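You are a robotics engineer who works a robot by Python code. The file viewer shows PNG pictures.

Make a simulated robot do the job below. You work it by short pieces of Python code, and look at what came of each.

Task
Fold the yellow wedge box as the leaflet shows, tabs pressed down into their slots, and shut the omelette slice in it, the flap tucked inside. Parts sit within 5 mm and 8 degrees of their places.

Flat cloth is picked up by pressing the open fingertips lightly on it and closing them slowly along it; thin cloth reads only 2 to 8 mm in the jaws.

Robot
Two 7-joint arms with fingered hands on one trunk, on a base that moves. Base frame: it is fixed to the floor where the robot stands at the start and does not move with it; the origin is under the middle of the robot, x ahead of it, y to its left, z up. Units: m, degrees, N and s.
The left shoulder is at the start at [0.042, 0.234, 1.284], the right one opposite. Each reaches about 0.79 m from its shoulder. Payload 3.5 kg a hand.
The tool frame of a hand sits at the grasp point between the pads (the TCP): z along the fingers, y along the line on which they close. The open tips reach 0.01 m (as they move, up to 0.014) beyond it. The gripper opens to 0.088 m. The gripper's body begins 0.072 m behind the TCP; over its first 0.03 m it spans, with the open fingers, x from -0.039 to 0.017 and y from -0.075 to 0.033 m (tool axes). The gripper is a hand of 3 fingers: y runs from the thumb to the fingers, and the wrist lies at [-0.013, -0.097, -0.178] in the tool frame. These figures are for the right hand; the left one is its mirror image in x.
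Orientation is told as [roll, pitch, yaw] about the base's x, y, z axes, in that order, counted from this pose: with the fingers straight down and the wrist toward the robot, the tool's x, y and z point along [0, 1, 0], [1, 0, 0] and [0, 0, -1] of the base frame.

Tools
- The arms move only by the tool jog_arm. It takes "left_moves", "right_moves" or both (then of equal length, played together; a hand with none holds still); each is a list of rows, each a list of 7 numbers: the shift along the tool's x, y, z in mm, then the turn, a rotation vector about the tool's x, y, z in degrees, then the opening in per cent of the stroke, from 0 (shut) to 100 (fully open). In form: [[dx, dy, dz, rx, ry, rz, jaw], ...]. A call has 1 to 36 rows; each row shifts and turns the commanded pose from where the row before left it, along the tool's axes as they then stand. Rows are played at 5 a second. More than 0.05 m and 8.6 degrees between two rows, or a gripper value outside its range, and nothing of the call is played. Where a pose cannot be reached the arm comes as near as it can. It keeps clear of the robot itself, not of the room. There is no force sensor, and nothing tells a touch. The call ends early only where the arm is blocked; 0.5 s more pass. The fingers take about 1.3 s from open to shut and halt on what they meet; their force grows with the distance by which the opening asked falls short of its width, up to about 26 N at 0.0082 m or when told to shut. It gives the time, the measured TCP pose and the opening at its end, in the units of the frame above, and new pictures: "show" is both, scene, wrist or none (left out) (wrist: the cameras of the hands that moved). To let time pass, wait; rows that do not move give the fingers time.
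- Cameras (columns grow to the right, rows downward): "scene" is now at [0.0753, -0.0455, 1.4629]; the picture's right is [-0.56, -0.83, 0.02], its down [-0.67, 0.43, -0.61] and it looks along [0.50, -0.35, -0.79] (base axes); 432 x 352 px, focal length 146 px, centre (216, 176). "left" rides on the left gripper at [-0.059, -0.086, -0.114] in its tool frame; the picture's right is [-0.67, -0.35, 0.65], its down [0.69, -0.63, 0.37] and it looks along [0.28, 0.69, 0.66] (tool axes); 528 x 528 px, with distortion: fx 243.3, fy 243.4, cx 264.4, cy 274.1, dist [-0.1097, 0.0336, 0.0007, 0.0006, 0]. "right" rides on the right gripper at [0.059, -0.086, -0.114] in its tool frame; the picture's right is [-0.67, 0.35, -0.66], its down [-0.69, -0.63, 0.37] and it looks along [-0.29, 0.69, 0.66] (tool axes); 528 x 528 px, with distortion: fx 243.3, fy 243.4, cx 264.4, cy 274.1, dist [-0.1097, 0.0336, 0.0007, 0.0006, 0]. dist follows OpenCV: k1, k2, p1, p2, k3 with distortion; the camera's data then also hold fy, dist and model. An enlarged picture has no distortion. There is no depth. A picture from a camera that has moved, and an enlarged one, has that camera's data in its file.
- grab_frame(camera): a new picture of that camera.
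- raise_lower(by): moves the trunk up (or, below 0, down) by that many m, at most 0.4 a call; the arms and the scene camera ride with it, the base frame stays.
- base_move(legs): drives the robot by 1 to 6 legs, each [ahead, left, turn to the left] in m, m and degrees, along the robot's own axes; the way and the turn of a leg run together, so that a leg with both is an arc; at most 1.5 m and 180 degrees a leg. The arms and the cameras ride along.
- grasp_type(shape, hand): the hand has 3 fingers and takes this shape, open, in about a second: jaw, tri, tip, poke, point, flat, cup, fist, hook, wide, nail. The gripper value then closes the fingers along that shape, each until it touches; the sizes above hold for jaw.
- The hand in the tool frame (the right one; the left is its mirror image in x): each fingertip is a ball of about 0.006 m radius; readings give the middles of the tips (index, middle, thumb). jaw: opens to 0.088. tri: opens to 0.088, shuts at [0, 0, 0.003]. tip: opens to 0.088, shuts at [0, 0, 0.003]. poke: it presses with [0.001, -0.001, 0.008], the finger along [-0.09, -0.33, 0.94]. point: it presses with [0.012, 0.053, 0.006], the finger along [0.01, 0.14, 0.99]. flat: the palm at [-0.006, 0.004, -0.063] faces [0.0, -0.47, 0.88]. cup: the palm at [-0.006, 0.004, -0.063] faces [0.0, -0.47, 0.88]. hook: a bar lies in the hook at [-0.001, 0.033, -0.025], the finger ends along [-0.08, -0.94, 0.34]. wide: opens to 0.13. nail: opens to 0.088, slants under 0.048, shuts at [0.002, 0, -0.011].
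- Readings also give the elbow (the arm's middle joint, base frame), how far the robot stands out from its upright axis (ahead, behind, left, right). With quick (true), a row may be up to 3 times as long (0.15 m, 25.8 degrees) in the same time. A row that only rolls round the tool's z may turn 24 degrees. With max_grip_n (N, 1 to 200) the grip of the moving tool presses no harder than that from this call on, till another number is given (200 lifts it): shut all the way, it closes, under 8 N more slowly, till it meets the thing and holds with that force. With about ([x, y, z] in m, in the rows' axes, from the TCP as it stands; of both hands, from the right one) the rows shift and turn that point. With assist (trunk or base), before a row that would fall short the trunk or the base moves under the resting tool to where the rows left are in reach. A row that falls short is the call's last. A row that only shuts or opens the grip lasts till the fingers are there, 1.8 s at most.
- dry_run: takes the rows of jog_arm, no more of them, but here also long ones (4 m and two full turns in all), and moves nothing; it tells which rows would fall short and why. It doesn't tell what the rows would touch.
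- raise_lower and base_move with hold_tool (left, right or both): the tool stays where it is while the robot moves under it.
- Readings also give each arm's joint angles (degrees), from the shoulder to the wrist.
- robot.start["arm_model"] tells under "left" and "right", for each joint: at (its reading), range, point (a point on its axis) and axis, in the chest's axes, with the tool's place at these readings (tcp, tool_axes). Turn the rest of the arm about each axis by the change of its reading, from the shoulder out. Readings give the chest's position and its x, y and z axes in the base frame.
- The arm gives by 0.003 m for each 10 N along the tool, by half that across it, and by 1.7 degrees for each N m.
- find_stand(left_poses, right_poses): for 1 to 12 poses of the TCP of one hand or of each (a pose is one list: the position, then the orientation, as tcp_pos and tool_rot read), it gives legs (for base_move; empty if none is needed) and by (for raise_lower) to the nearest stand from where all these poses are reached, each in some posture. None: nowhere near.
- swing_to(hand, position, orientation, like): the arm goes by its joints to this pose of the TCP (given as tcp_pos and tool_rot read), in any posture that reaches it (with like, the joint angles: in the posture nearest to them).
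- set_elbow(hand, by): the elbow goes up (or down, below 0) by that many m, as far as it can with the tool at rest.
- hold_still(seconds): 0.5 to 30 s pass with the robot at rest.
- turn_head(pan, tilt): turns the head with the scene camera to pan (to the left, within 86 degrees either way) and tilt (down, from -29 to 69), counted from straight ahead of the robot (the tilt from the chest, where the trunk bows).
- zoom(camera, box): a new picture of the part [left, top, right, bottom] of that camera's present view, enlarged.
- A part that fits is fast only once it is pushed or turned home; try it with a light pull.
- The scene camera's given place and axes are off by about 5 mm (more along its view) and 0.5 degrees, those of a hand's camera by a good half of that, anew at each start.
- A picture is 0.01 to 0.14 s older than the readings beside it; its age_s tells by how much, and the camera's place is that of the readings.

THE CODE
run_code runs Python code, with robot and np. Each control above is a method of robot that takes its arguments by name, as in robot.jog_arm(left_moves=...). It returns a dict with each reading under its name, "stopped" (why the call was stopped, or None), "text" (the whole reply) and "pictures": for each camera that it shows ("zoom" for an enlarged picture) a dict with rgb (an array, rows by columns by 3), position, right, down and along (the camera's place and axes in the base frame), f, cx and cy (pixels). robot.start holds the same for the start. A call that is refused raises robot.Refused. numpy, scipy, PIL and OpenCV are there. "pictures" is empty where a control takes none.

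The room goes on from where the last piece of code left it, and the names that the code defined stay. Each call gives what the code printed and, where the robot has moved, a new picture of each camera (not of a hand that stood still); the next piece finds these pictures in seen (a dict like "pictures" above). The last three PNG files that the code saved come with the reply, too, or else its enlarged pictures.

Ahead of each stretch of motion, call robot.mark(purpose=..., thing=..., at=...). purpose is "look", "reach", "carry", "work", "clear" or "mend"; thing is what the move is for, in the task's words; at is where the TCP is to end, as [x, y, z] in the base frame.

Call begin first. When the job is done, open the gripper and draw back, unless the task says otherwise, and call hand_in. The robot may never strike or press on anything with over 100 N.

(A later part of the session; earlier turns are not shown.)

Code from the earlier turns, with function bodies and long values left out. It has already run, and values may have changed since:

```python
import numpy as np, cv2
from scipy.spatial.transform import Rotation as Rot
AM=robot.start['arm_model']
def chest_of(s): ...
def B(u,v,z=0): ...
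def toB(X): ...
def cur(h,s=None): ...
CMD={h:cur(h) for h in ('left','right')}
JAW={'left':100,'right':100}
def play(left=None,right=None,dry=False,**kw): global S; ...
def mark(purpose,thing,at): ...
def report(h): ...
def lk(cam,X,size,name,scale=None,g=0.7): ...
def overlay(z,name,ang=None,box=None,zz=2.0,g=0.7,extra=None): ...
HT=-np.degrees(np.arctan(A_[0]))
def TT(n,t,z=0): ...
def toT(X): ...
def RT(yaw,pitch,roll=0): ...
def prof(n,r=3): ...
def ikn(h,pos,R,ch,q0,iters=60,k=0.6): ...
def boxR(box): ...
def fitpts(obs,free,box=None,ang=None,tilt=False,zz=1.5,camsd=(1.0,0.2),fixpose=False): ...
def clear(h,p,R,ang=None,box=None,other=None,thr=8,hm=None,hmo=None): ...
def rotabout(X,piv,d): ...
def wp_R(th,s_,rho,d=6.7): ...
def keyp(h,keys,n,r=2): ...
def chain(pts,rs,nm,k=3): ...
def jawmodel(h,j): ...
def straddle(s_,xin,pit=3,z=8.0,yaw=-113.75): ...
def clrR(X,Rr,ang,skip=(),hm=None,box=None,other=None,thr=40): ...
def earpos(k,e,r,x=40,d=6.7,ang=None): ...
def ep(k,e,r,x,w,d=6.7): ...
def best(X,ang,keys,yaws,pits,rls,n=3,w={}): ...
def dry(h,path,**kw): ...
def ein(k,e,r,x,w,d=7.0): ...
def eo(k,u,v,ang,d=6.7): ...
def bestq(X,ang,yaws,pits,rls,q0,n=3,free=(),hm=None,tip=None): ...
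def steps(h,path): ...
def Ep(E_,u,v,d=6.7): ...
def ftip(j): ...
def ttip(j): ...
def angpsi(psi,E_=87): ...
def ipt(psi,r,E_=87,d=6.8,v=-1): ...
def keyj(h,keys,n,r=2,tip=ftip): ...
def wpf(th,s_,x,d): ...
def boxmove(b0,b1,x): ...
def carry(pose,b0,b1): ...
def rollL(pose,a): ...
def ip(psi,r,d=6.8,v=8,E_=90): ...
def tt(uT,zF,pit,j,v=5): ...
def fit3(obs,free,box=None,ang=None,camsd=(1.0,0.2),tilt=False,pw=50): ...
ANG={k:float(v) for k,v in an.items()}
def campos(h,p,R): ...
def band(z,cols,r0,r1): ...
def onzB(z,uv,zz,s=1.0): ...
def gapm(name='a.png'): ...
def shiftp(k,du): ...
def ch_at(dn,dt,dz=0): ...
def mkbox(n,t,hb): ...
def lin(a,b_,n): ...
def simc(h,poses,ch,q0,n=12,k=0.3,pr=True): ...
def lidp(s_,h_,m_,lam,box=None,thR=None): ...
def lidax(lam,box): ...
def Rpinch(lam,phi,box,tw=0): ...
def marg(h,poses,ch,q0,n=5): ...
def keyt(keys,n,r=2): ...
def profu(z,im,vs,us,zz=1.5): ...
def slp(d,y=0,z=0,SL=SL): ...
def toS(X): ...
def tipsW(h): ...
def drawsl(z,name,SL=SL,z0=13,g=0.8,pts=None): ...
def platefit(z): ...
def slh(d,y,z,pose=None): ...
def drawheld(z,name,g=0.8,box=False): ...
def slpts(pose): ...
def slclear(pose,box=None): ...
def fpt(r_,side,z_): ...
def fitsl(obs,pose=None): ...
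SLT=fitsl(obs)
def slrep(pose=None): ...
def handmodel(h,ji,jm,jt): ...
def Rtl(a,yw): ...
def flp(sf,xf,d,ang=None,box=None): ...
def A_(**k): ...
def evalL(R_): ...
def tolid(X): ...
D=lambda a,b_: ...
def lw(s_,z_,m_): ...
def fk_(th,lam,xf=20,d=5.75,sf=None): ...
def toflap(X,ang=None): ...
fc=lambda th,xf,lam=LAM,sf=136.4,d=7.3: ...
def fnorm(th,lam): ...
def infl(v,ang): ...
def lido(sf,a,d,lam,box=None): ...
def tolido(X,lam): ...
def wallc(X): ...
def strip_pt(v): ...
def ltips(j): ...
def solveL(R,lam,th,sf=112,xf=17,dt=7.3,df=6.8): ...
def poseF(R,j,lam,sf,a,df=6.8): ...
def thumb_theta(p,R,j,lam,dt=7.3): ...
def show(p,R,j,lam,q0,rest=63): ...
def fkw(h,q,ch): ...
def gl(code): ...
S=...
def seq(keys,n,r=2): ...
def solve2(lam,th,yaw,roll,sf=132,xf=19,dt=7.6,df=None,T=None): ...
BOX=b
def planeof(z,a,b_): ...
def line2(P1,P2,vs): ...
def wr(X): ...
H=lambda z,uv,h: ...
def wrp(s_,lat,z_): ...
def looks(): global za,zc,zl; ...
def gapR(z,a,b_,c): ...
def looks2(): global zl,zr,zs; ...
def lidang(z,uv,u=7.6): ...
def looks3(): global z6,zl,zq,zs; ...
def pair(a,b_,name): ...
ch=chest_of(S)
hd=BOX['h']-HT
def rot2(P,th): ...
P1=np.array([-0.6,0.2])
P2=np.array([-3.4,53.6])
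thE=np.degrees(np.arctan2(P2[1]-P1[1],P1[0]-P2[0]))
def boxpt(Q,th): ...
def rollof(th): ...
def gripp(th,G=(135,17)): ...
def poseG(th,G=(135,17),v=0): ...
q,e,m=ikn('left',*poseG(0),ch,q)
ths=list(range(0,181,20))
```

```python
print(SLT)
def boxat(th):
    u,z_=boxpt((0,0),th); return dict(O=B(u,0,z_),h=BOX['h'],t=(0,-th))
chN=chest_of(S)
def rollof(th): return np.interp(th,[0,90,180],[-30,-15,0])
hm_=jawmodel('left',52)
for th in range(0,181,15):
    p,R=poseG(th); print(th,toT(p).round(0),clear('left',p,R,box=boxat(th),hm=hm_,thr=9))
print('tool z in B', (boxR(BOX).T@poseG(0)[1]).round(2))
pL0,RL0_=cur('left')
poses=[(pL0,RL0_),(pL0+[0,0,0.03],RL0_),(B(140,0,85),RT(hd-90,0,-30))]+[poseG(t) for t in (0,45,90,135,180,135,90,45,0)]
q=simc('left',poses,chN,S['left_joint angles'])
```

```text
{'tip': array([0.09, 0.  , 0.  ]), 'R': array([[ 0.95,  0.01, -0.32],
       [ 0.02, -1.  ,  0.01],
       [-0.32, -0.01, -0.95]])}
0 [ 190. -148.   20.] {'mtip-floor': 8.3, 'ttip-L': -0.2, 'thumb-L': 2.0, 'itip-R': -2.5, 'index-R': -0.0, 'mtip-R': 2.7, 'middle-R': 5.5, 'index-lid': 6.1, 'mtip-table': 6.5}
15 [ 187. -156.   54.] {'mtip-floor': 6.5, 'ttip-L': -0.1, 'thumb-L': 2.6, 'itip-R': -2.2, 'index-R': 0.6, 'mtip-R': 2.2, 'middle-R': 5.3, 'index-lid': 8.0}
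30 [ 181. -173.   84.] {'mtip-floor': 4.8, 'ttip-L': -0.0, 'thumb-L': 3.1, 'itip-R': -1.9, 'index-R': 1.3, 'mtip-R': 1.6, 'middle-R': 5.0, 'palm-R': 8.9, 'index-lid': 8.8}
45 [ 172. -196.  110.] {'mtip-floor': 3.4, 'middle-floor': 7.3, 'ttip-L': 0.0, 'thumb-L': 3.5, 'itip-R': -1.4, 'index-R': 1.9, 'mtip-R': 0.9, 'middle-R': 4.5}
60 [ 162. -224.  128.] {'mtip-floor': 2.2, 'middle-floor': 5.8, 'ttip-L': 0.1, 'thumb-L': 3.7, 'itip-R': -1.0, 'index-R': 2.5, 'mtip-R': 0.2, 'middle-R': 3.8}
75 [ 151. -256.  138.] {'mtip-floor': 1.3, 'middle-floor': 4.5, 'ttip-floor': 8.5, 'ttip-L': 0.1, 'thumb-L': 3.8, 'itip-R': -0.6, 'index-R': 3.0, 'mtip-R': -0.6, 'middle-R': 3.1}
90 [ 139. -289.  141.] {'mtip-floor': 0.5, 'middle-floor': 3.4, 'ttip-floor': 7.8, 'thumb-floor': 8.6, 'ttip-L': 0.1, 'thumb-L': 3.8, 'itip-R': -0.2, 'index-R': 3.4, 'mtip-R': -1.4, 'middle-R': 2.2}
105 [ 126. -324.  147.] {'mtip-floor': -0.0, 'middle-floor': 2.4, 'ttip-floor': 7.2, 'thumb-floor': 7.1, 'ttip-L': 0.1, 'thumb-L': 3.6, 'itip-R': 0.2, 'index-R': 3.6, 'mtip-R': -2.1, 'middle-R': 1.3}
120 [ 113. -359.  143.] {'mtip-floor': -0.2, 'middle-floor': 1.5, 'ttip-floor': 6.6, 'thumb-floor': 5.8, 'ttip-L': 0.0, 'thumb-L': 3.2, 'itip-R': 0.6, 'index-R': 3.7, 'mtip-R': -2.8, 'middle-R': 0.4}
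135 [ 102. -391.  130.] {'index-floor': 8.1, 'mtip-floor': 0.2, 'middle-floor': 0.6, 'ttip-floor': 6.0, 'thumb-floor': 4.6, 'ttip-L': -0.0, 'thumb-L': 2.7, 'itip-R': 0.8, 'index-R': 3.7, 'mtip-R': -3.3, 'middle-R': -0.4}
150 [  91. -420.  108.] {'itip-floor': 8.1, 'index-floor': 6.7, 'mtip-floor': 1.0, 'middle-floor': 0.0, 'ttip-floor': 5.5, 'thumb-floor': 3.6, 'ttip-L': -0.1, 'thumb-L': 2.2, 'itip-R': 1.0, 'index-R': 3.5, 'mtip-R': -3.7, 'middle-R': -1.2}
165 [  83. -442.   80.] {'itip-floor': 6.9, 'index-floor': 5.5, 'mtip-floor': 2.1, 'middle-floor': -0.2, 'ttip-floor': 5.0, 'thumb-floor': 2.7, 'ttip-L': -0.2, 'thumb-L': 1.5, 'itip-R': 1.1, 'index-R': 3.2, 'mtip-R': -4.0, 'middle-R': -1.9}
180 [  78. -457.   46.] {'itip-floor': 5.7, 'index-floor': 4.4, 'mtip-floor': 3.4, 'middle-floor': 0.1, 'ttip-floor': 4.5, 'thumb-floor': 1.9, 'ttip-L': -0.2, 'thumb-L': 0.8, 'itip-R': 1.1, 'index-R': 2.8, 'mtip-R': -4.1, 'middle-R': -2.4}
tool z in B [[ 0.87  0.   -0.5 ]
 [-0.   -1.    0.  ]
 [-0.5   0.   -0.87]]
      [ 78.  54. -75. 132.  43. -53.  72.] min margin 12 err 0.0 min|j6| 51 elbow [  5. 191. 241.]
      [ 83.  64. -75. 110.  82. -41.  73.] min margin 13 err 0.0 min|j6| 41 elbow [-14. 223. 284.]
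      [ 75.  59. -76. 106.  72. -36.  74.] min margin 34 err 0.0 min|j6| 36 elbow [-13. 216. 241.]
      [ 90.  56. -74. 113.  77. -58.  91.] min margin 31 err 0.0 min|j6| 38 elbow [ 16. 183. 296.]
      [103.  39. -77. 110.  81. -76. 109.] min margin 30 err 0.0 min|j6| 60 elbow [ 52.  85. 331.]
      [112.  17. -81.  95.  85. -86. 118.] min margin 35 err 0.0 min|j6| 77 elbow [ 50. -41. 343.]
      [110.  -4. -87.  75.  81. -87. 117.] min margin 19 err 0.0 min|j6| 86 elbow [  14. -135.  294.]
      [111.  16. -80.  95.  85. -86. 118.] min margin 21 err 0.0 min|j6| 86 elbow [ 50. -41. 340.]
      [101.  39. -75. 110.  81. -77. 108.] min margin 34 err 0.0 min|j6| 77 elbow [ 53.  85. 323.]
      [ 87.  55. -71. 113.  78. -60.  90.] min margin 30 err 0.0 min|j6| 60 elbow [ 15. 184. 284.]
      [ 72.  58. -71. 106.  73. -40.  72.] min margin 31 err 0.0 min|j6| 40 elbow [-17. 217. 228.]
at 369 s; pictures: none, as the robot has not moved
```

```python
camT=np.array([0.059,-0.086,-0.114]); camA=np.array([-0.29,0.69,0.66]); camR=np.array([-0.67,0.35,-0.66]); camD=np.array([-0.69,-0.63,0.37])
qR0=np.array(S['right_joint angles'])
tg=[B(*np.r_[boxpt((u,54),th)[0],v,boxpt((u,54),th)[1]]) for th in (90,120) for u,v in ((0,80),(0,-80),(190,0))]
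out=[]
for yaw in (20,30,40,50,60):
  for pit in (-30,-15,0,10):
    for rol in (0,15,30,45):
      R_=RT(yaw,pit,rol)
      for cu,cv,cz in ((-330,40,200),(-350,60,170),(-330,90,180),(-300,120,170),(-380,30,190)):
        c_=B(cu,cv,cz); p_=c_-R_@camT
        if toT(p_)[2]<75: continue
        d=np.array([(X-c_)@R_ for X in tg]); x=d@camR/(d@camA); y=d@camD/(d@camA)
        if (d@camA).min()<0 or np.abs(x).max()>0.95 or np.abs(y).max()>0.95: continue
        q,e,m=ikn('right',p_,R_,chN,qR0,iters=40)
        if e<0.002 and m>10: out.append((np.abs(q-qR0).sum().round(),yaw,pit,rol,(cu,cv,cz),toT(p_).round(0),q.round(0),round(m),x.round(2).min(),x.round(2).max(),y.round(2).min(),y.round(2).max()))
out.sort(key=lambda o:o[0])
for o in out[:25]: print(o)
print(len(out))
```

```text
(np.float64(291.0), 50, -30, 0, (-350, 60, 170), array([  97., -522.,  114.]), array([  92.,  114., -110.,  122., -153.,  -29., -113.]), 11, np.float64(-0.84), np.float64(-0.08), np.float64(-0.6), np.float64(0.03))
(np.float64(294.0), 50, -30, 15, (-300, 120, 170), array([  38., -430.,  104.]), array([  92.,  109., -112.,  134., -150.,  -25., -113.]), 10, np.float64(-0.43), np.float64(0.34), np.float64(-0.3), np.float64(0.31))
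(np.float64(295.0), 40, -30, 30, (-300, 120, 170), array([  31., -424.,  102.]), array([  85.,  107., -110.,  132., -140.,  -32., -109.]), 12, np.float64(-0.37), np.float64(0.34), np.float64(-0.34), np.float64(0.31))
(np.float64(296.0), 20, -30, 45, (-330, 40, 200), array([ 107., -490.,  137.]), array([  94.,  106., -117.,  116., -129.,  -45.,  -91.]), 28, np.float64(-0.86), np.float64(-0.23), np.float64(-0.29), np.float64(0.46))
(np.float64(297.0), 30, -30, 30, (-330, 90, 180), array([  63., -481.,  112.]), array([  86.,  112., -110.,  126., -137.,  -35., -105.]), 18, np.float64(-0.67), np.float64(-0.06), np.float64(-0.44), np.float64(0.2))
(np.float64(298.0), 40, -30, 15, (-350, 60, 170), array([  90., -518.,  104.]), array([  95.,  111., -116.,  119., -148.,  -35., -105.]), 16, np.float64(-0.82), np.float64(-0.14), np.float64(-0.6), np.float64(0.07))
(np.float64(298.0), 40, -30, 15, (-330, 90, 180), array([  69., -489.,  114.]), array([  89.,  114., -108.,  128., -148.,  -28., -108.]), 16, np.float64(-0.72), np.float64(-0.01), np.float64(-0.48), np.float64(0.15))
(np.float64(299.0), 30, -30, 30, (-350, 60, 170), array([  85., -510.,  102.]), array([  91.,  109., -117.,  117., -138.,  -42., -100.]), 26, np.float64(-0.79), np.float64(-0.21), np.float64(-0.53), np.float64(0.14))
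(np.float64(300.0), 20, -30, 45, (-350, 60, 170), array([  82., -502.,  107.]), array([  85.,  106., -114.,  116., -126.,  -50.,  -96.]), 28, np.float64(-0.76), np.float64(-0.18), np.float64(-0.4), np.float64(0.29))
(np.float64(300.0), 30, -30, 30, (-330, 40, 200), array([ 110., -498.,  132.]), array([ 100.,  108., -118.,  116., -143.,  -38.,  -92.]), 21, np.float64(-0.93), np.float64(-0.29), np.float64(-0.44), np.float64(0.24))
(np.float64(304.0), 20, -30, 30, (-330, 90, 180), array([  74., -503.,  112.]), array([  63.,  115.,  -89.,  128., -118.,  -32., -121.]), 16, np.float64(-0.91), np.float64(-0.23), np.float64(-0.53), np.float64(0.15))
(np.float64(309.0), 50, -30, 0, (-330, 90, 180), array([  76., -493.,  124.]), array([  80.,  116.,  -96.,  131., -150.,  -23., -119.]), 13, np.float64(-0.76), np.float64(0.0), np.float64(-0.46), np.float64(0.12))
(np.float64(312.0), 40, -30, 45, (-300, 120, 170), array([   7., -400.,  107.]), array([  91.,  101., -119.,  129., -138.,  -46.,  -98.]), 15, np.float64(-0.14), np.float64(0.5), np.float64(-0.29), np.float64(0.38))
(np.float64(312.0), 50, -30, 30, (-300, 120, 170), array([  13., -407.,  102.]), array([  98.,  103., -122.,  130., -149.,  -38., -101.]), 14, np.float64(-0.22), np.float64(0.52), np.float64(-0.27), np.float64(0.4))
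(np.float64(313.0), 30, -30, 45, (-300, 120, 170), array([  26., -416.,  107.]), array([  72.,  105.,  -99.,  130., -130.,  -40., -105.]), 14, np.float64(-0.3), np.float64(0.3), np.float64(-0.32), np.float64(0.36))
(np.float64(314.0), 20, -30, 45, (-380, 30, 190), array([ 100., -540.,  127.]), array([  92.,  108., -118.,  108., -131.,  -56.,  -84.]), 29, np.float64(-0.88), np.float64(-0.3), np.float64(-0.35), np.float64(0.32))
(np.float64(315.0), 30, -30, 30, (-380, 30, 190), array([ 103., -549.,  122.]), array([  97.,  110., -119.,  109., -143.,  -49.,  -87.]), 21, np.float64(-0.92), np.float64(-0.34), np.float64(-0.51), np.float64(0.13))
(np.float64(315.0), 30, -30, 45, (-350, 60, 170), array([  66., -483.,  107.]), array([  90.,  104., -118.,  114., -134.,  -56.,  -89.]), 29, np.float64(-0.53), np.float64(-0.02), np.float64(-0.36), np.float64(0.27))
(np.float64(315.0), 30, -30, 45, (-330, 90, 180), array([  44., -454.,  117.]), array([  90.,  107., -117.,  123., -135.,  -49.,  -93.]), 21, np.float64(-0.43), np.float64(0.07), np.float64(-0.3), np.float64(0.33))
(np.float64(315.0), 40, -30, 15, (-380, 30, 190), array([ 108., -556.,  124.]), array([ 100.,  112., -118.,  111., -154.,  -43.,  -91.]), 10, np.float64(-0.95), np.float64(-0.33), np.float64(-0.61), np.float64(0.04))
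(np.float64(315.0), 40, -30, 30, (-350, 60, 170), array([  70., -491.,  102.]), array([  95.,  106., -120.,  115., -145.,  -49.,  -93.]), 19, np.float64(-0.57), np.float64(-0.04), np.float64(-0.44), np.float64(0.19))
(np.float64(317.0), 40, -30, 30, (-330, 90, 180), array([  49., -462.,  112.]), array([  95.,  109., -118.,  124., -147.,  -41.,  -96.]), 17, np.float64(-0.48), np.float64(0.11), np.float64(-0.36), np.float64(0.26))
(np.float64(318.0), 20, -30, 45, (-330, 90, 180), array([  60., -473.,  117.]), array([  69.,  110.,  -97.,  125., -124.,  -43., -103.]), 19, np.float64(-0.62), np.float64(-0.09), np.float64(-0.34), np.float64(0.35))
(np.float64(328.0), 20, -15, 45, (-330, 90, 180), array([  41., -480.,   84.]), array([  89.,  110., -118.,  125., -145.,  -34.,  -83.]), 19, np.float64(-0.5), np.float64(-0.02), np.float64(-0.62), np.float64(0.12))
(np.float64(341.0), 20, -15, 30, (-330, 90, 180), array([  54., -511.,   78.]), array([  74.,  115.,  -98.,  128., -153.,  -20.,  -88.]), 11, np.float64(-0.73), np.float64(-0.15), np.float64(-0.85), np.float64(-0.08))
28
at 369 s; pictures: none, as the robot has not moved
```

```python
hmR_=jawmodel('right',60)
out=[]
tg2=[B(*np.r_[boxpt((u,54),th)[0],v,boxpt((u,54),th)[1]]) for th in (90,) for u,v in ((0,80),(0,-80),(120,0))]
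for yaw in (20,30,40,50):
  for pit in (-30,-15,0):
    for rol in (15,30,45):
      R_=RT(yaw,pit,rol)
      for cu in (-420,-480):
       for cv in (-40,20,80):
        for cz in (200,260):
          c_=B(cu,cv,cz); p_=c_-R_@camT
          if toT(p_)[2]<85: continue
          d=np.array([(X-c_)@R_ for X in tg2]); x=d@camR/(d@camA); y=d@camD/(d@camA)
          if (d@camA).min()<0 or np.abs(x).max()>1.0 or np.abs(y).max()>1.0: continue
          cl={}
          for th in (135,160,180):
              cl.update(clear('right',p_,R_,box=boxat(th),hm=hmR_,thr=30,other=poseG(th),hmo=hm_))
          if cl: continue
          q,e,m=ikn('right',p_,R_,chN,qR0,iters=40)
          if e<0.002 and m>10: out.append((float(np.abs(q-qR0).sum().round()),yaw,pit,rol,(cu,cv,cz),toT(p_).round(0).tolist(),q.round(0).tolist(),round(m),[float(v) for v in (x.round(2).min(),x.round(2).max(),y.round(2).min(),y.round(2).max())]))
out.sort(key=lambda o:o[0])
for o in out[:15]: print(o)
print(len(out))
```

```text
(334.0, 20, -30, 30, (-420, 80, 200), [53.0, -591.0, 132.0], [78.0, 123.0, -106.0, 117.0, -137.0, -49.0, -93.0], 24, [-0.95, -0.42, -0.28, 0.06])
(345.0, 30, -30, 30, (-420, 80, 200), [42.0, -569.0, 132.0], [83.0, 121.0, -108.0, 115.0, -145.0, -55.0, -86.0], 19, [-0.7, -0.25, -0.21, 0.11])
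(348.0, 20, -30, 45, (-420, 80, 200), [39.0, -561.0, 137.0], [90.0, 119.0, -119.0, 114.0, -137.0, -61.0, -80.0], 27, [-0.66, -0.21, -0.08, 0.25])
3
at 369 s; pictures: none, as the robot has not moved
```

```python
pG0,RG0=poseG(0)
pPreG=pG0-RG0[:,2]*0.062
pl_,Rl_=CMD['left']; pr_,Rr0_=CMD['right']
KLs=[(0,pl_,Rl_,50),(0.22,pl_+[0,0,0.035],Rl_,50),(0.62,B(95,35,92),Rot.from_rotvec(0.55*Rot.from_matrix(RG0@Rl_.T).as_rotvec()).as_matrix()@Rl_,80),(1,pPreG,RG0,100)]
pPark=TT(215,-585,135); RPark=RT(5,10,15)
KRs=[(0,pr_,Rr0_,60),(0.25,pr_+TT(15,-8,45)-TT(0,0,0),Rr0_,60),(0.6,TT(255,-420,135),RT(5,14,15),60),(1,pPark,RPark,60)]
pathL=keyt(KLs,15); pathR=keyt(KRs,15)
print(steps('left',pathL),steps('right',pathR))
for (p,R,j),(p2,R2_,j2) in zip(pathL,pathR):
    print(toB(p).round(0),round(j),clear('left',p,R,hm=jawmodel('left',j),thr=6,other=(p2,R2_),hmo=hmR_),clear('right',p2,R2_,hm=hmR_,thr=6))
print(dry('left',pathL)); print(dry('right',pathR))
simc('right',[(pr_,Rr0_),(TT(255,-420,135),RT(5,14,15)),(pPark,RPark)],chN,qR0)
```

```text
(np.float64(21.3), np.float64(5.1)) (np.float64(42.8), np.float64(0.9))
[22. 75. 54.] 50 {'itip-eL': 4.1, 'itip-E': 2.3, 'itip-S': 0.1, 'index-S': 4.9, 'mtip-S': 5.5, 'itip-I': 1.0, 'index-I': 5.9, 'mtip-I': 5.1} {}
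[22. 75. 65.] 50 {} {}
[22. 75. 78.] 50 {} {}
[22. 75. 84.] 50 {} {}
[28. 72. 87.] 57 {} {}
[41. 64. 89.] 62 {} {}
[59. 55. 91.] 68 {} {}
[77. 44. 92.] 74 {} {}
[94. 35. 92.] 80 {} {}
[109.  28.  91.] 84 {} {}
[123.  21.  89.] 88 {} {}
[138.  14.  85.] 92 {} {}
[153.   7.  79.] 96 {} {}
[163.   2.  75.] 96 {} {}
[168.   0.  73.] 100 {} {}
every row is in reach
right hand would fall short: row 13, 14, 15 (row 13: joint 7 at its end (1 is at the shoulder); short by 0.007 m and 0.0 degrees; another posture of the arm reaches the last pose; with assist the robot looks for a place from which the rows are in reach)
      [ 112.   70. -104.   91.  -88.   55. -153.] min margin 19 err 0.0 min|j6| 48 elbow [ -28. -632.  394.]
      [  98.   92.  -93.   92.  -83.   56. -172.] min margin 0 err 0.0261 min|j6| 54 elbow [-122. -709.  371.]
at 369 s; pictures: scene
```

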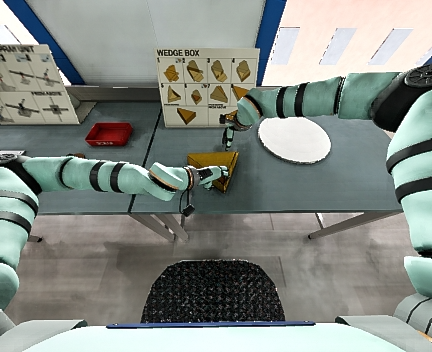

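```python
for pk,Rk in [(TT(235,-560,130),RT(-20,5,10)),(TT(235,-560,130),RT(-25,0,15)),(TT(260,-540,120),RT(-15,0,15))]:
    simc('right',[(pr_,Rr0_),(pk,Rk)],chN,qR0,n=24)
    print([clear('right',pk,Rk,box=boxat(th),hm=hmR_,thr=60,other=poseG(th),hmo=hm_) for th in (135,160,180)])
```

```text
[ 114.   88. -110.  103. -115.   54. -125.] min margin 35 err 0.0 min|j6| 47 elbow [-103. -692.  397.]
[{}, {}, {}]
      [ 112.   91. -110.  109. -126.   51. -108.] min margin 35 err 0.0 min|j6| 46 elbow [-117. -700.  392.]
[{}, {}, {}]
      [ 109.   86. -108.  101. -116.   42. -120.] min margin 36 err 0.0 min|j6| 42 elbow [ -92. -689.  386.]
[{}, {}, {}]
at 369 s; pictures: none, as the robot has not moved
```

```python
pPark=TT(245,-550,130); RPark=RT(-18,5,12)
mid=lambda A,Bq,f: Rot.from_rotvec(f*Rot.from_matrix(Bq@A.T).as_rotvec()).as_matrix()@A
KRs=[(0,pr_,Rr0_,60),(0.25,pr_+TT(15,-8,45)-TT(0,0,0),Rr0_,60),(0.6,TT(265,-400,128),mid(Rr0_,RPark,0.5),60),(1,pPark,RPark,60)]
pathR=keyt(KRs,15)
print(steps('right',pathR),dry('right',pathR))
print([clear('right',p2,R2_,hm=hmR_,thr=6) for p2,R2_,j in pathR])
mark('mend','yellow wedge box (lid pressed too deep): reach for its apex',pPreG)
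play(left=pathL,right=pathR)
S=robot.grasp_type(shape='tip',hand='left'); JAW['left']=100.0
report('left')
zs_=lk('scene',B(80,0,30),110,'s_now.png')
zl_=lk('left',B(90,0,40),400,'l_now.png')
overlay(zs_,'s_ov.png',A_(lid=97))
```

```text
(np.float64(36.7), np.float64(2.9)) every row is in reach
[{}, {}, {}, {}, {}, {}, {}, {}, {}, {}, {}, {}, {}, {}, {}]
t=373.2 left: tcpB [167.5   0.8  73.3] err [0.  0.8 0. ] roterr [ 0. -0.  0.] tipB [161.6 -46.8  74.3] tips [[-5.5, 49.6, 1.8], [10.2, 48.7, 4.1], [0.4, -49.7, 1.1]] open 0.0806
    q [84.8, 67.6, -79.6, 107.9, 87.9, -34.9, 64.0] elbow [0.3006, 0.1745, 1.0946]
t=373.2 right: tcpB [-224.2 -190.4  128.3] err [-1.4 -1.6 -1.7] roterr [ 0.2 -0.   0.4] tipB [-218.2 -221.8  123.1] tips [[4.2, 32.0, 3.0], [-9.1, 32.2, 2.7], [0.4, -32.9, 3.3]] open 0.0545
    q [122.3, 84.6, -121.8, 100.8, -107.0, 45.9, -124.7] elbow [0.0458, -0.7037, 1.2116]
t=374.4 left: tcpB [167.4   0.8  73.4] err [-0.1  0.8  0.1] roterr [ 0. -0.  0.] tipB [165.1 -46.5  71.9] tips [[-1.1, 49.2, 2.2], [7.5, -2.8, -37.7], [0.4, -49.7, 1.1]] open 0.0814
    q [84.8, 67.6, -79.6, 107.9, 87.9, -34.9, 64.0] elbow [0.3006, 0.1745, 1.0946]
at 378 s; pictures: scene, right, left, s_now.png, l_now.png, s_ov.png
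```

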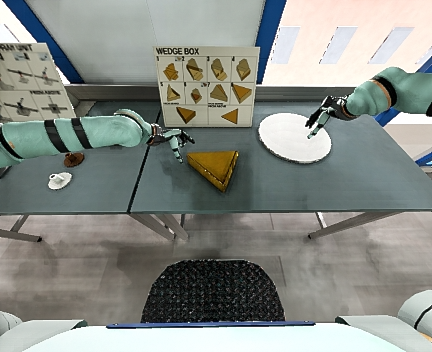

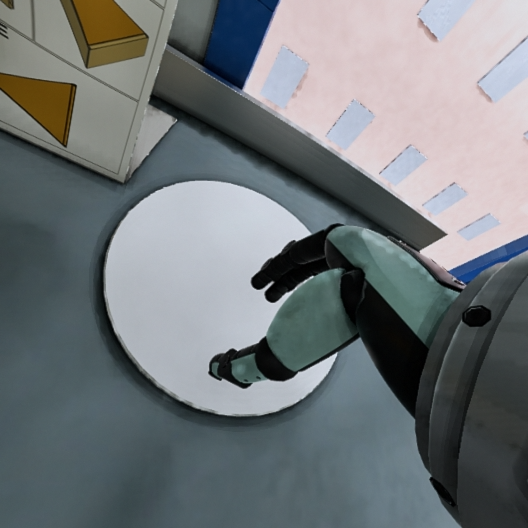

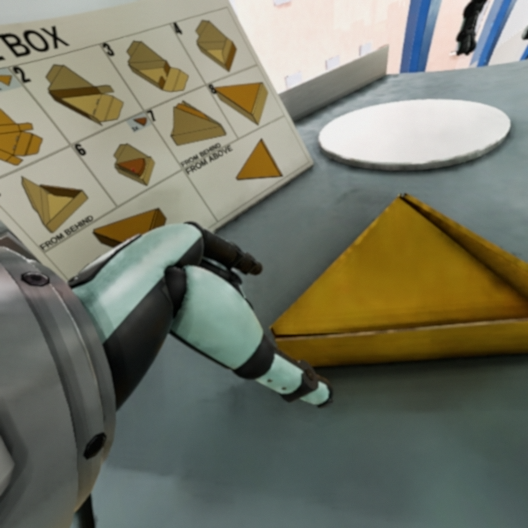

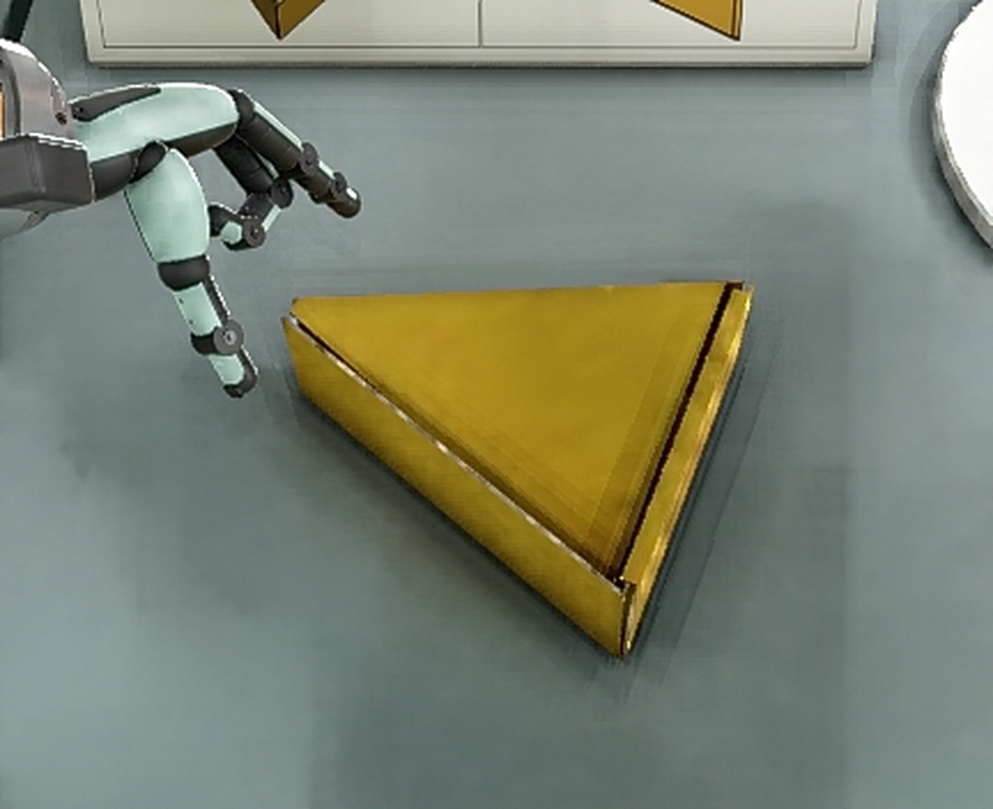

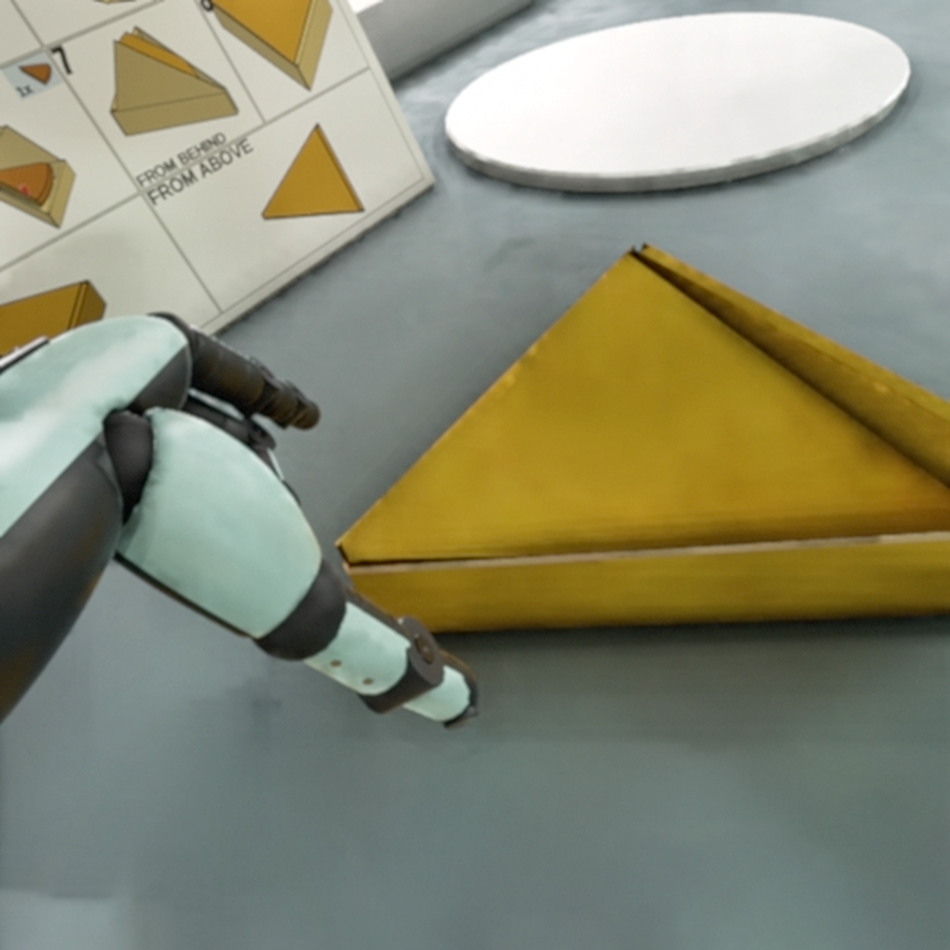

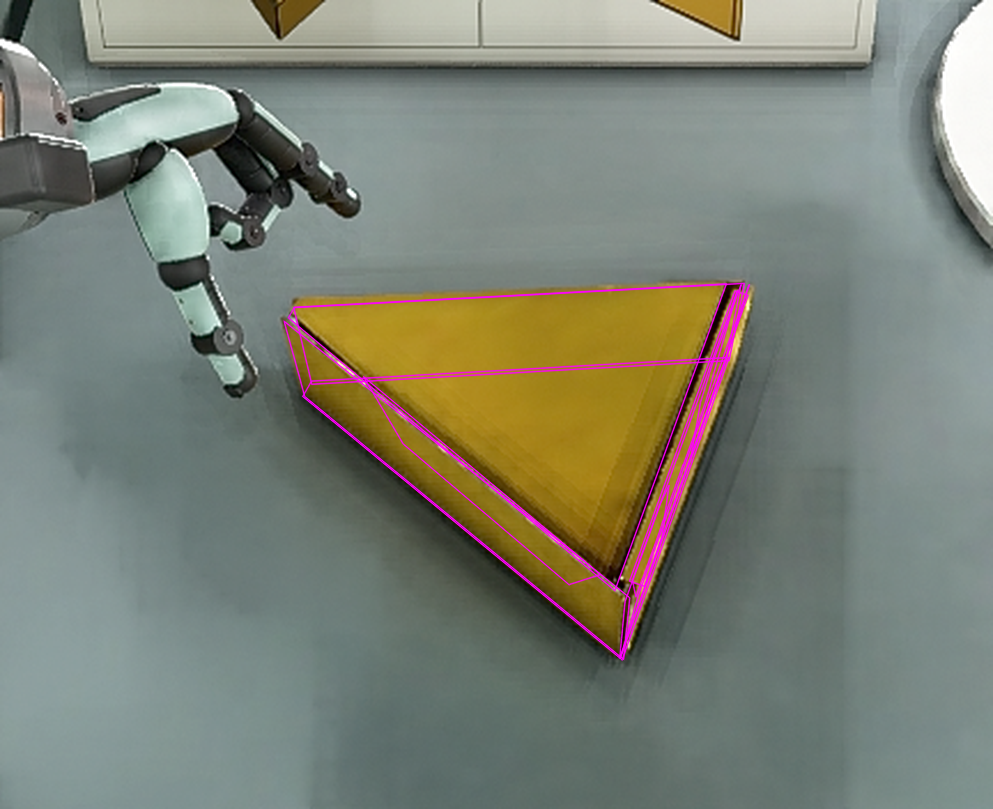

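```python
zref=lk('left',B(15,0,45),210,'l_ref.png')
overlay(zref,'l_ref_ov.png',A_(lid=97),zz=0.0)
chN=chest_of(S); qL0=np.array(S['left_joint angles'])
def mkroll(r0,r1,r2,r3): return lambda th: np.interp(th,[0,53,135,180],[r0,r1,r2,r3])
for rr in [(-40,-12,-15,8),(-45,-10,-20,12),(-35,-15,-15,0)]:
    rollof=mkroll(*rr); print(rr)
    poses=[cur('left')]+[poseG(t,(135,22)) for t in (0,53,90,135,180,135,90,53,0)]
    q=simc('left',poses,chN,qL0,n=8)
print(np.array(AM['left']['range']))
```

```text
(-40, -12, -15, 8)
      [ 76.  62. -79. 104.  85. -23.  60.] min margin 36 err 0.0 min|j6| 23 elbow [-18. 223. 245.]
      [101.  51. -81. 114.  80. -69.  99.] min margin 30 err 0.0 min|j6| 29 elbow [ 33. 143. 334.]
      [107.  38. -80. 110.  82. -75. 110.] min margin 30 err 0.0 min|j6| 70 elbow [ 52.  74. 345.]
      [110.  20. -81.  99.  80. -78. 119.] min margin 35 err 0.0 min|j6| 75 elbow [ 55. -23. 333.]
      [114.  -9. -90.  69.  87. -90. 115.] min margin 14 err 0.0 min|j6| 80 elbow [  -2. -161.  301.]
      [109.  20. -80.  99.  80. -79. 119.] min margin 18 err 0.0 min|j6| 79 elbow [ 55. -23. 330.]
      [106.  38. -79. 110.  82. -77. 110.] min margin 34 err 0.0 min|j6| 77 elbow [ 53.  75. 338.]
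      [ 99.  51. -78. 114.  81. -71.  98.] min margin 30 err 0.0 min|j6| 71 elbow [ 34. 144. 323.]
      [ 73.  61. -75. 103.  85. -26.  59.] min margin 30 err 0.0 min|j6| 26 elbow [-22. 224. 233.]
(-45, -10, -20, 12)
      [ 73.  62. -77. 102.  97. -20.  47.] min margin 37 err 0.0 min|j6| 20 elbow [-23. 226. 234.]
      [104.  50. -83. 114.  81. -70. 100.] min margin 30 err 0.0 min|j6| 23 elbow [ 35. 137. 343.]
      [107.  39. -81. 110.  82. -73. 110.] min margin 31 err 0.0 min|j6| 70 elbow [ 52.  77. 347.]
      [108.  22. -80. 101.  77. -73. 120.] min margin 35 err 0.0 min|j6| 73 elbow [ 58.  -9. 325.]
      [116. -12. -91.  65.  90. -93. 113.] min margin 11 err 0.0 min|j6| 76 elbow [ -12. -174.  302.]
      [107.  22. -80. 101.  76. -74. 120.] min margin 16 err 0.0 min|j6| 74 elbow [ 58.  -8. 322.]
      [106.  39. -79. 110.  82. -75. 110.] min margin 34 err 0.0 min|j6| 74 elbow [ 53.  78. 340.]
      [101.  50. -80. 114.  81. -72.  99.] min margin 30 err 0.0 min|j6| 72 elbow [ 36. 138. 332.]
      [ 72.  61. -76. 102.  97. -21.  47.] min margin 30 err 0.0 min|j6| 21 elbow [-25. 226. 231.]
(-35, -15, -15, 0)
      [ 77.  61. -79. 105.  77. -29.  69.] min margin 36 err 0.0 min|j6| 29 elbow [-14. 219. 250.]
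      [ 99.  52. -79. 114.  80. -66.  98.] min margin 30 err 0.0 min|j6| 34 elbow [ 31. 151. 327.]
      [106.  39. -79. 110.  82. -74. 110.] min margin 30 err 0.0 min|j6| 67 elbow [ 52.  79. 340.]
      [110.  20. -81.  99.  80. -78. 119.] min margin 35 err 0.0 min|j6| 74 elbow [ 55. -23. 333.]
      [111.  -4. -89.  75.  81. -85. 118.] min margin 19 err 0.0 min|j6| 79 elbow [  15. -137.  296.]
      [109.  20. -80.  99.  80. -79. 119.] min margin 22 err 0.0 min|j6| 79 elbow [ 55. -22. 329.]
      [104.  39. -78. 110.  82. -75. 109.] min margin 34 err 0.0 min|j6| 75 elbow [ 53.  80. 333.]
      [ 97.  52. -76. 114.  80. -69.  97.] min margin 30 err 0.0 min|j6| 69 elbow [ 31. 152. 316.]
      [ 74.  61. -74. 105.  78. -32.  67.] min margin 30 err 0.0 min|j6| 32 elbow [-19. 221. 236.]
[[ -66.  170.]
 [ -23.  147.]
 [-147.  147.]
 [   2.  144.]
 [-164.  164.]
 [-164.  164.]
 [-172.  172.]]
at 380 s; pictures: l_ref.png, l_ref_ov.png
```

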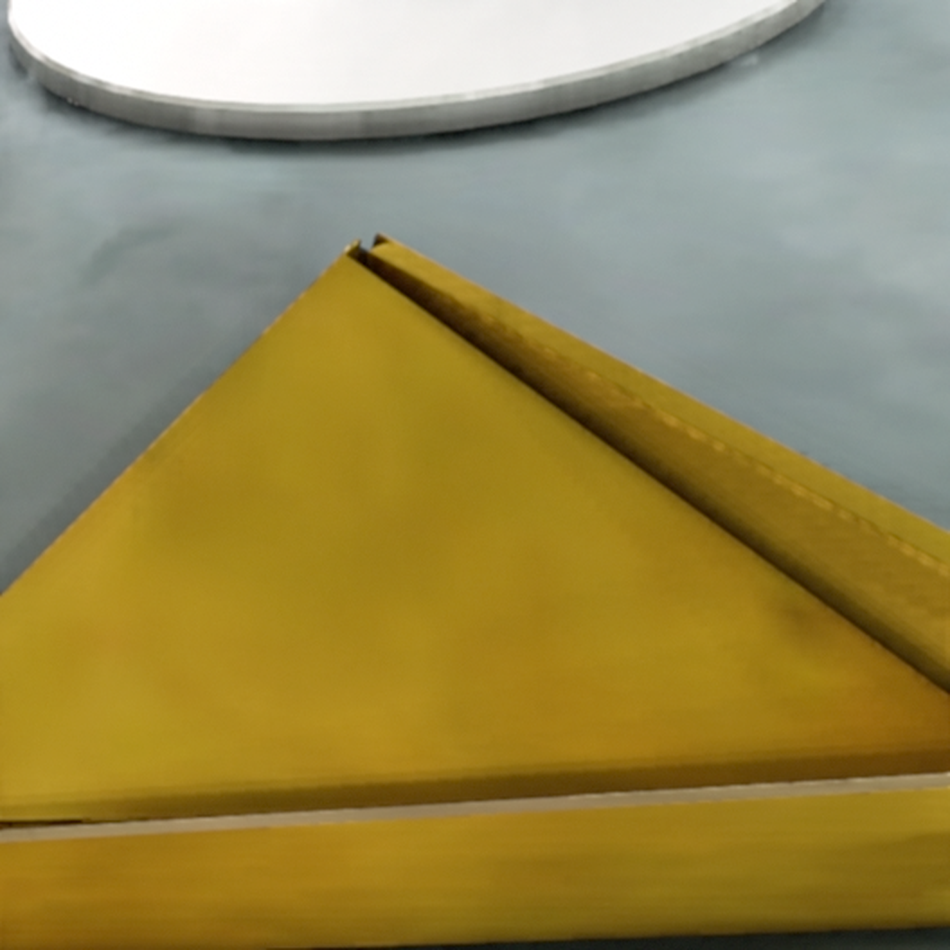

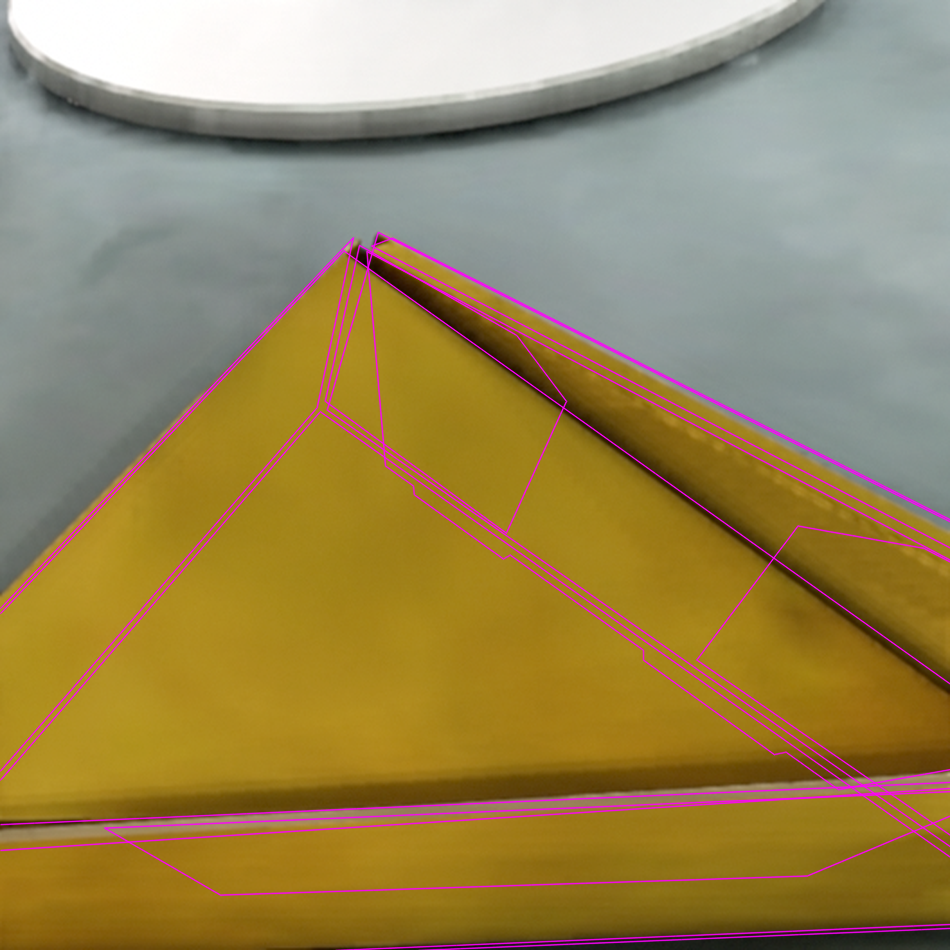

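```python
obs=[(zs_,(283,319),'L',(195,52.4)),(zs_,(303,397),'L',(174,4.6)),(zs_,(622,658),'L',(0,81.2)),(zs_,(624,596),'L',(21,129)),(zs_,(294,300),'R',(195,-52.4)),(zs_,(741,283),'R',(21,-129)),(zs_,(752,288),'E',(-52.7,-79.7)),
     (zl_,(338,544),'R',(195,-52.4)),(zl_,(347,568),'L',(195,52.4)),(zref,(357,240),'R',(21,-129)),(zref,(379,234),'E',(-52.7,-79.7))]
bN,aN,cN=fitpts(obs,['L','R','E'],zz=0.7)
print(toB(bN['O']).round(1))
```

```text
T [ 144.3 -275.4   -0. ] hd 69.5 tilt [0 0] {'L': (np.float64(89.9), np.float64(1.0)), 'R': (np.float64(90.4), np.float64(1.1)), 'E': (np.float64(85.2), np.float64(1.2))} res [0.2 0.8 2.1 0.3 1.1 1.  0.7 0.1 0.4 0.2 0.2]
[ 1.1 -0.7  0. ]
at 380 s; pictures: none, as the robot has not moved
```

```python
BOX=dict(O=np.array([bN['O'][0],bN['O'][1],BOX['O'][2]]),h=bN['h'],t=(0,0)); hd=BOX['h']-HT
ANG.update(L=89.5,R=90.0,E=86,lid=97)
rollof=mkroll(-40,-12,-15,8); GP=(135,22)
pG0,RG0=poseG(0,GP)
pl_,Rl_=CMD['left']
pathL=keyt([(0,pl_,Rl_,100),(0.55,pG0-RG0[:,2]*0.025,mid(Rl_,RG0,0.7),84),(1,pG0,RG0,72)],7)
for p,R,j in pathL: print(toB(p).round(0),round(j),clear('left',p,R,hm=jawmodel('left',j),thr=7))
print(steps('left',pathL),dry('left',pathL))
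mark('mend','yellow wedge box: pinch its apex to roll it over',pG0)
S=robot.grasp_type(shape='jaw',hand='left')
play(left=pathL)
play(left=[(pG0,RG0,0)],max_grip_n=6)
print([wallc(X).round(1) for X in tipsW('left')[2:]],[wr(X) for X in tipsW('left')[:2]])
zs_=lk('scene',B(80,0,30),110,'s_now.png')
zl_=lk('left',B(110,0,30),400,'l_now.png')
```

```text
[165.   2.  69.] 100 {}
[162.   1.  62.] 94 {}
[157.   0.  51.] 88 {}
[152.  -0.  41.] 83 {}
[145.  -0.  32.] 77 {}
[140.  -0.  27.] 77 {}
[137.   0.  24.] 72 {'itip-R': 5.5}
(np.float64(11.9), np.float64(2.5)) every row is in reach
t=385.6 left: tcpB [138.2   0.9  24.3] err [1.3 0.9 0. ] roterr [ 0.2 -0.2  0.2] tipB [131.7 -35.2  24.5] tips [[-5.0, 38.0, 3.8], [9.1, 36.6, 3.4], [0.2, -37.9, 2.7]] open 0.0651
    q [75.9, 61.8, -78.6, 103.1, 86.9, -23.4, 57.4] elbow [0.3018, 0.1656, 1.0508]
t=387.4 left: tcpB [138.5   1.   24.2] err [ 1.5  1.  -0.1] roterr [ 0.2 -0.2  0.2] tipB [132.8 -23.1  25. ] tips [[-4.7, 26.1, 2.8], [9.4, 20.9, 2.9], [0.5, -29.4, 2.9]] open 0.0396
    q [75.9, 61.8, -78.6, 103.1, 86.9, -23.4, 57.4] elbow [0.3018, 0.1656, 1.0508]
[array([145.8,   8.6,  21.6])] [array([144.5,   2.3,  25.1]), array([156.4,   1.8,  16. ])]
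at 388 s; pictures: scene, left, s_now.png, l_now.png
```

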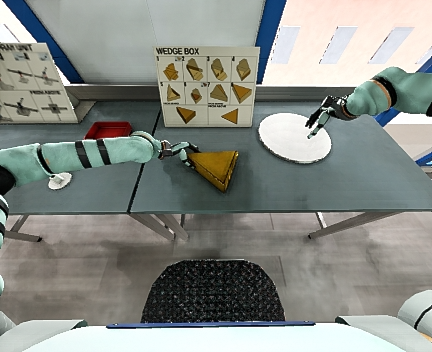

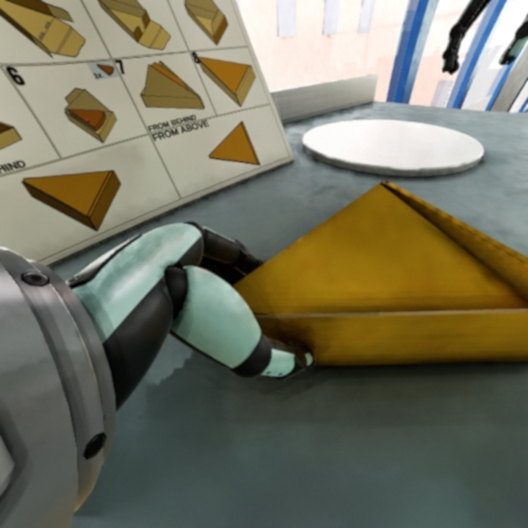

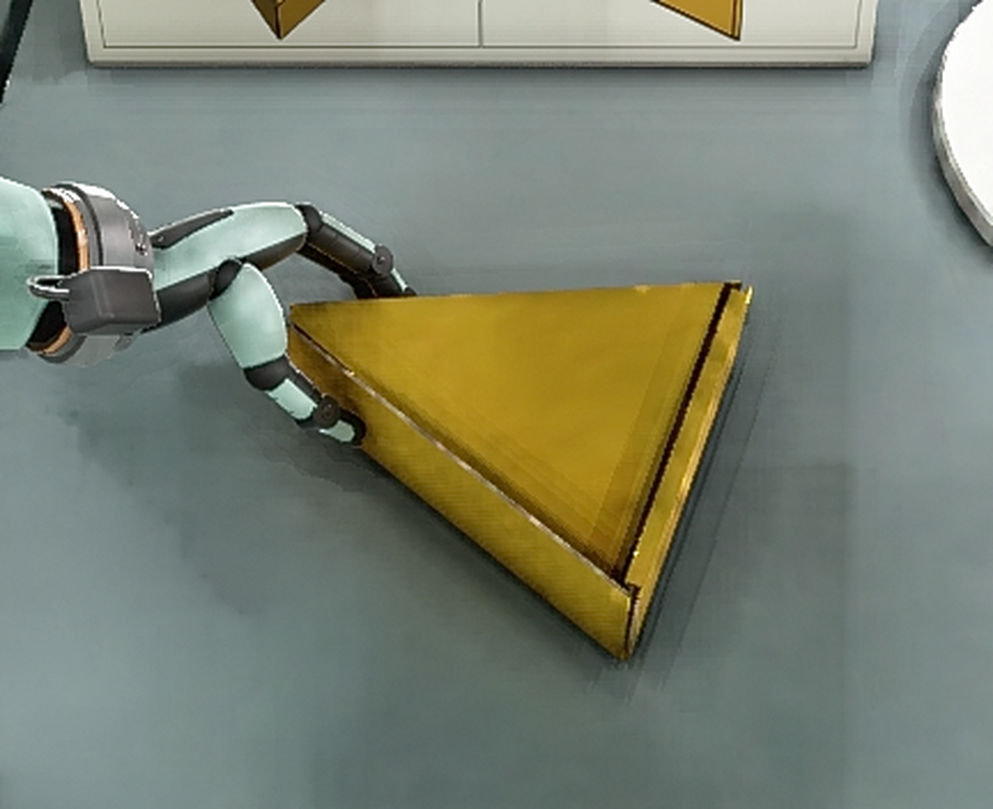

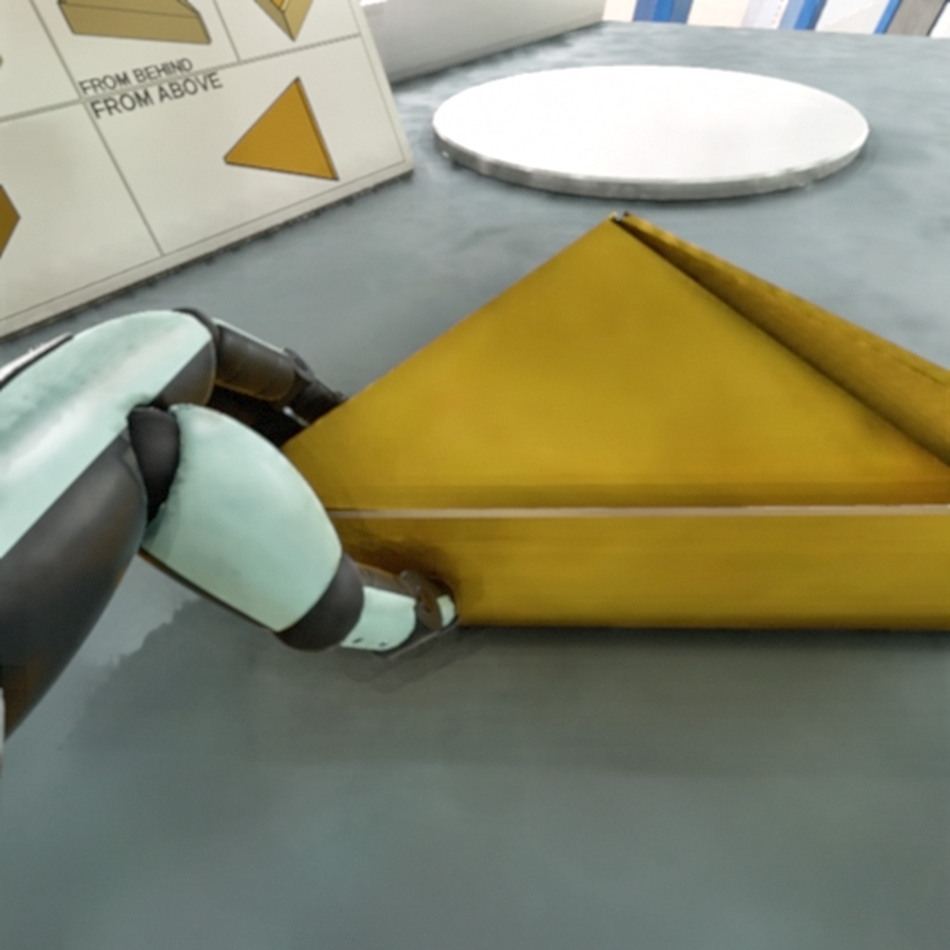

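```python
GP=(136,23.3)
def poseG2(th,G=None,dz=-1.3,v=0):
    p,R=poseG(th,G or GP,v); return p+[0,0,dz/1000],R
ths=86*prof(14,3)
pathL=[poseG2(t)+(0,) for t in ths]
print(steps('left',pathL),dry('left',pathL))
mark('mend','yellow wedge box: tip it onto its end wall',pathL[-1][0])
play(left=pathL)
zs_=lk('scene',B(-20,0,80),130,'s_now.png')
overlay(zs_,'s_ov.png',box=boxat(86),zz=0.5)
```

```text
(np.float64(18.9), np.float64(4.1)) every row is in reach
t=390.9 left: tcpB [-12.2  -1.1 146. ] err [-1.2 -1.1  6.5] roterr [ 0.3 -0.2  0.2] tipB [-17.1 -21.5 144.2] tips [[-4.3, 22.3, 2.6], [9.4, 20.9, 2.9], [0.4, -29.1, 3.4]] open 0.037
    q [108.8, 40.4, -81.9, 110.2, 83.2, -72.5, 108.2] elbow [0.3398, 0.0121, 1.1587]
at 391 s; pictures: scene, left, s_now.png, s_ov.png
```

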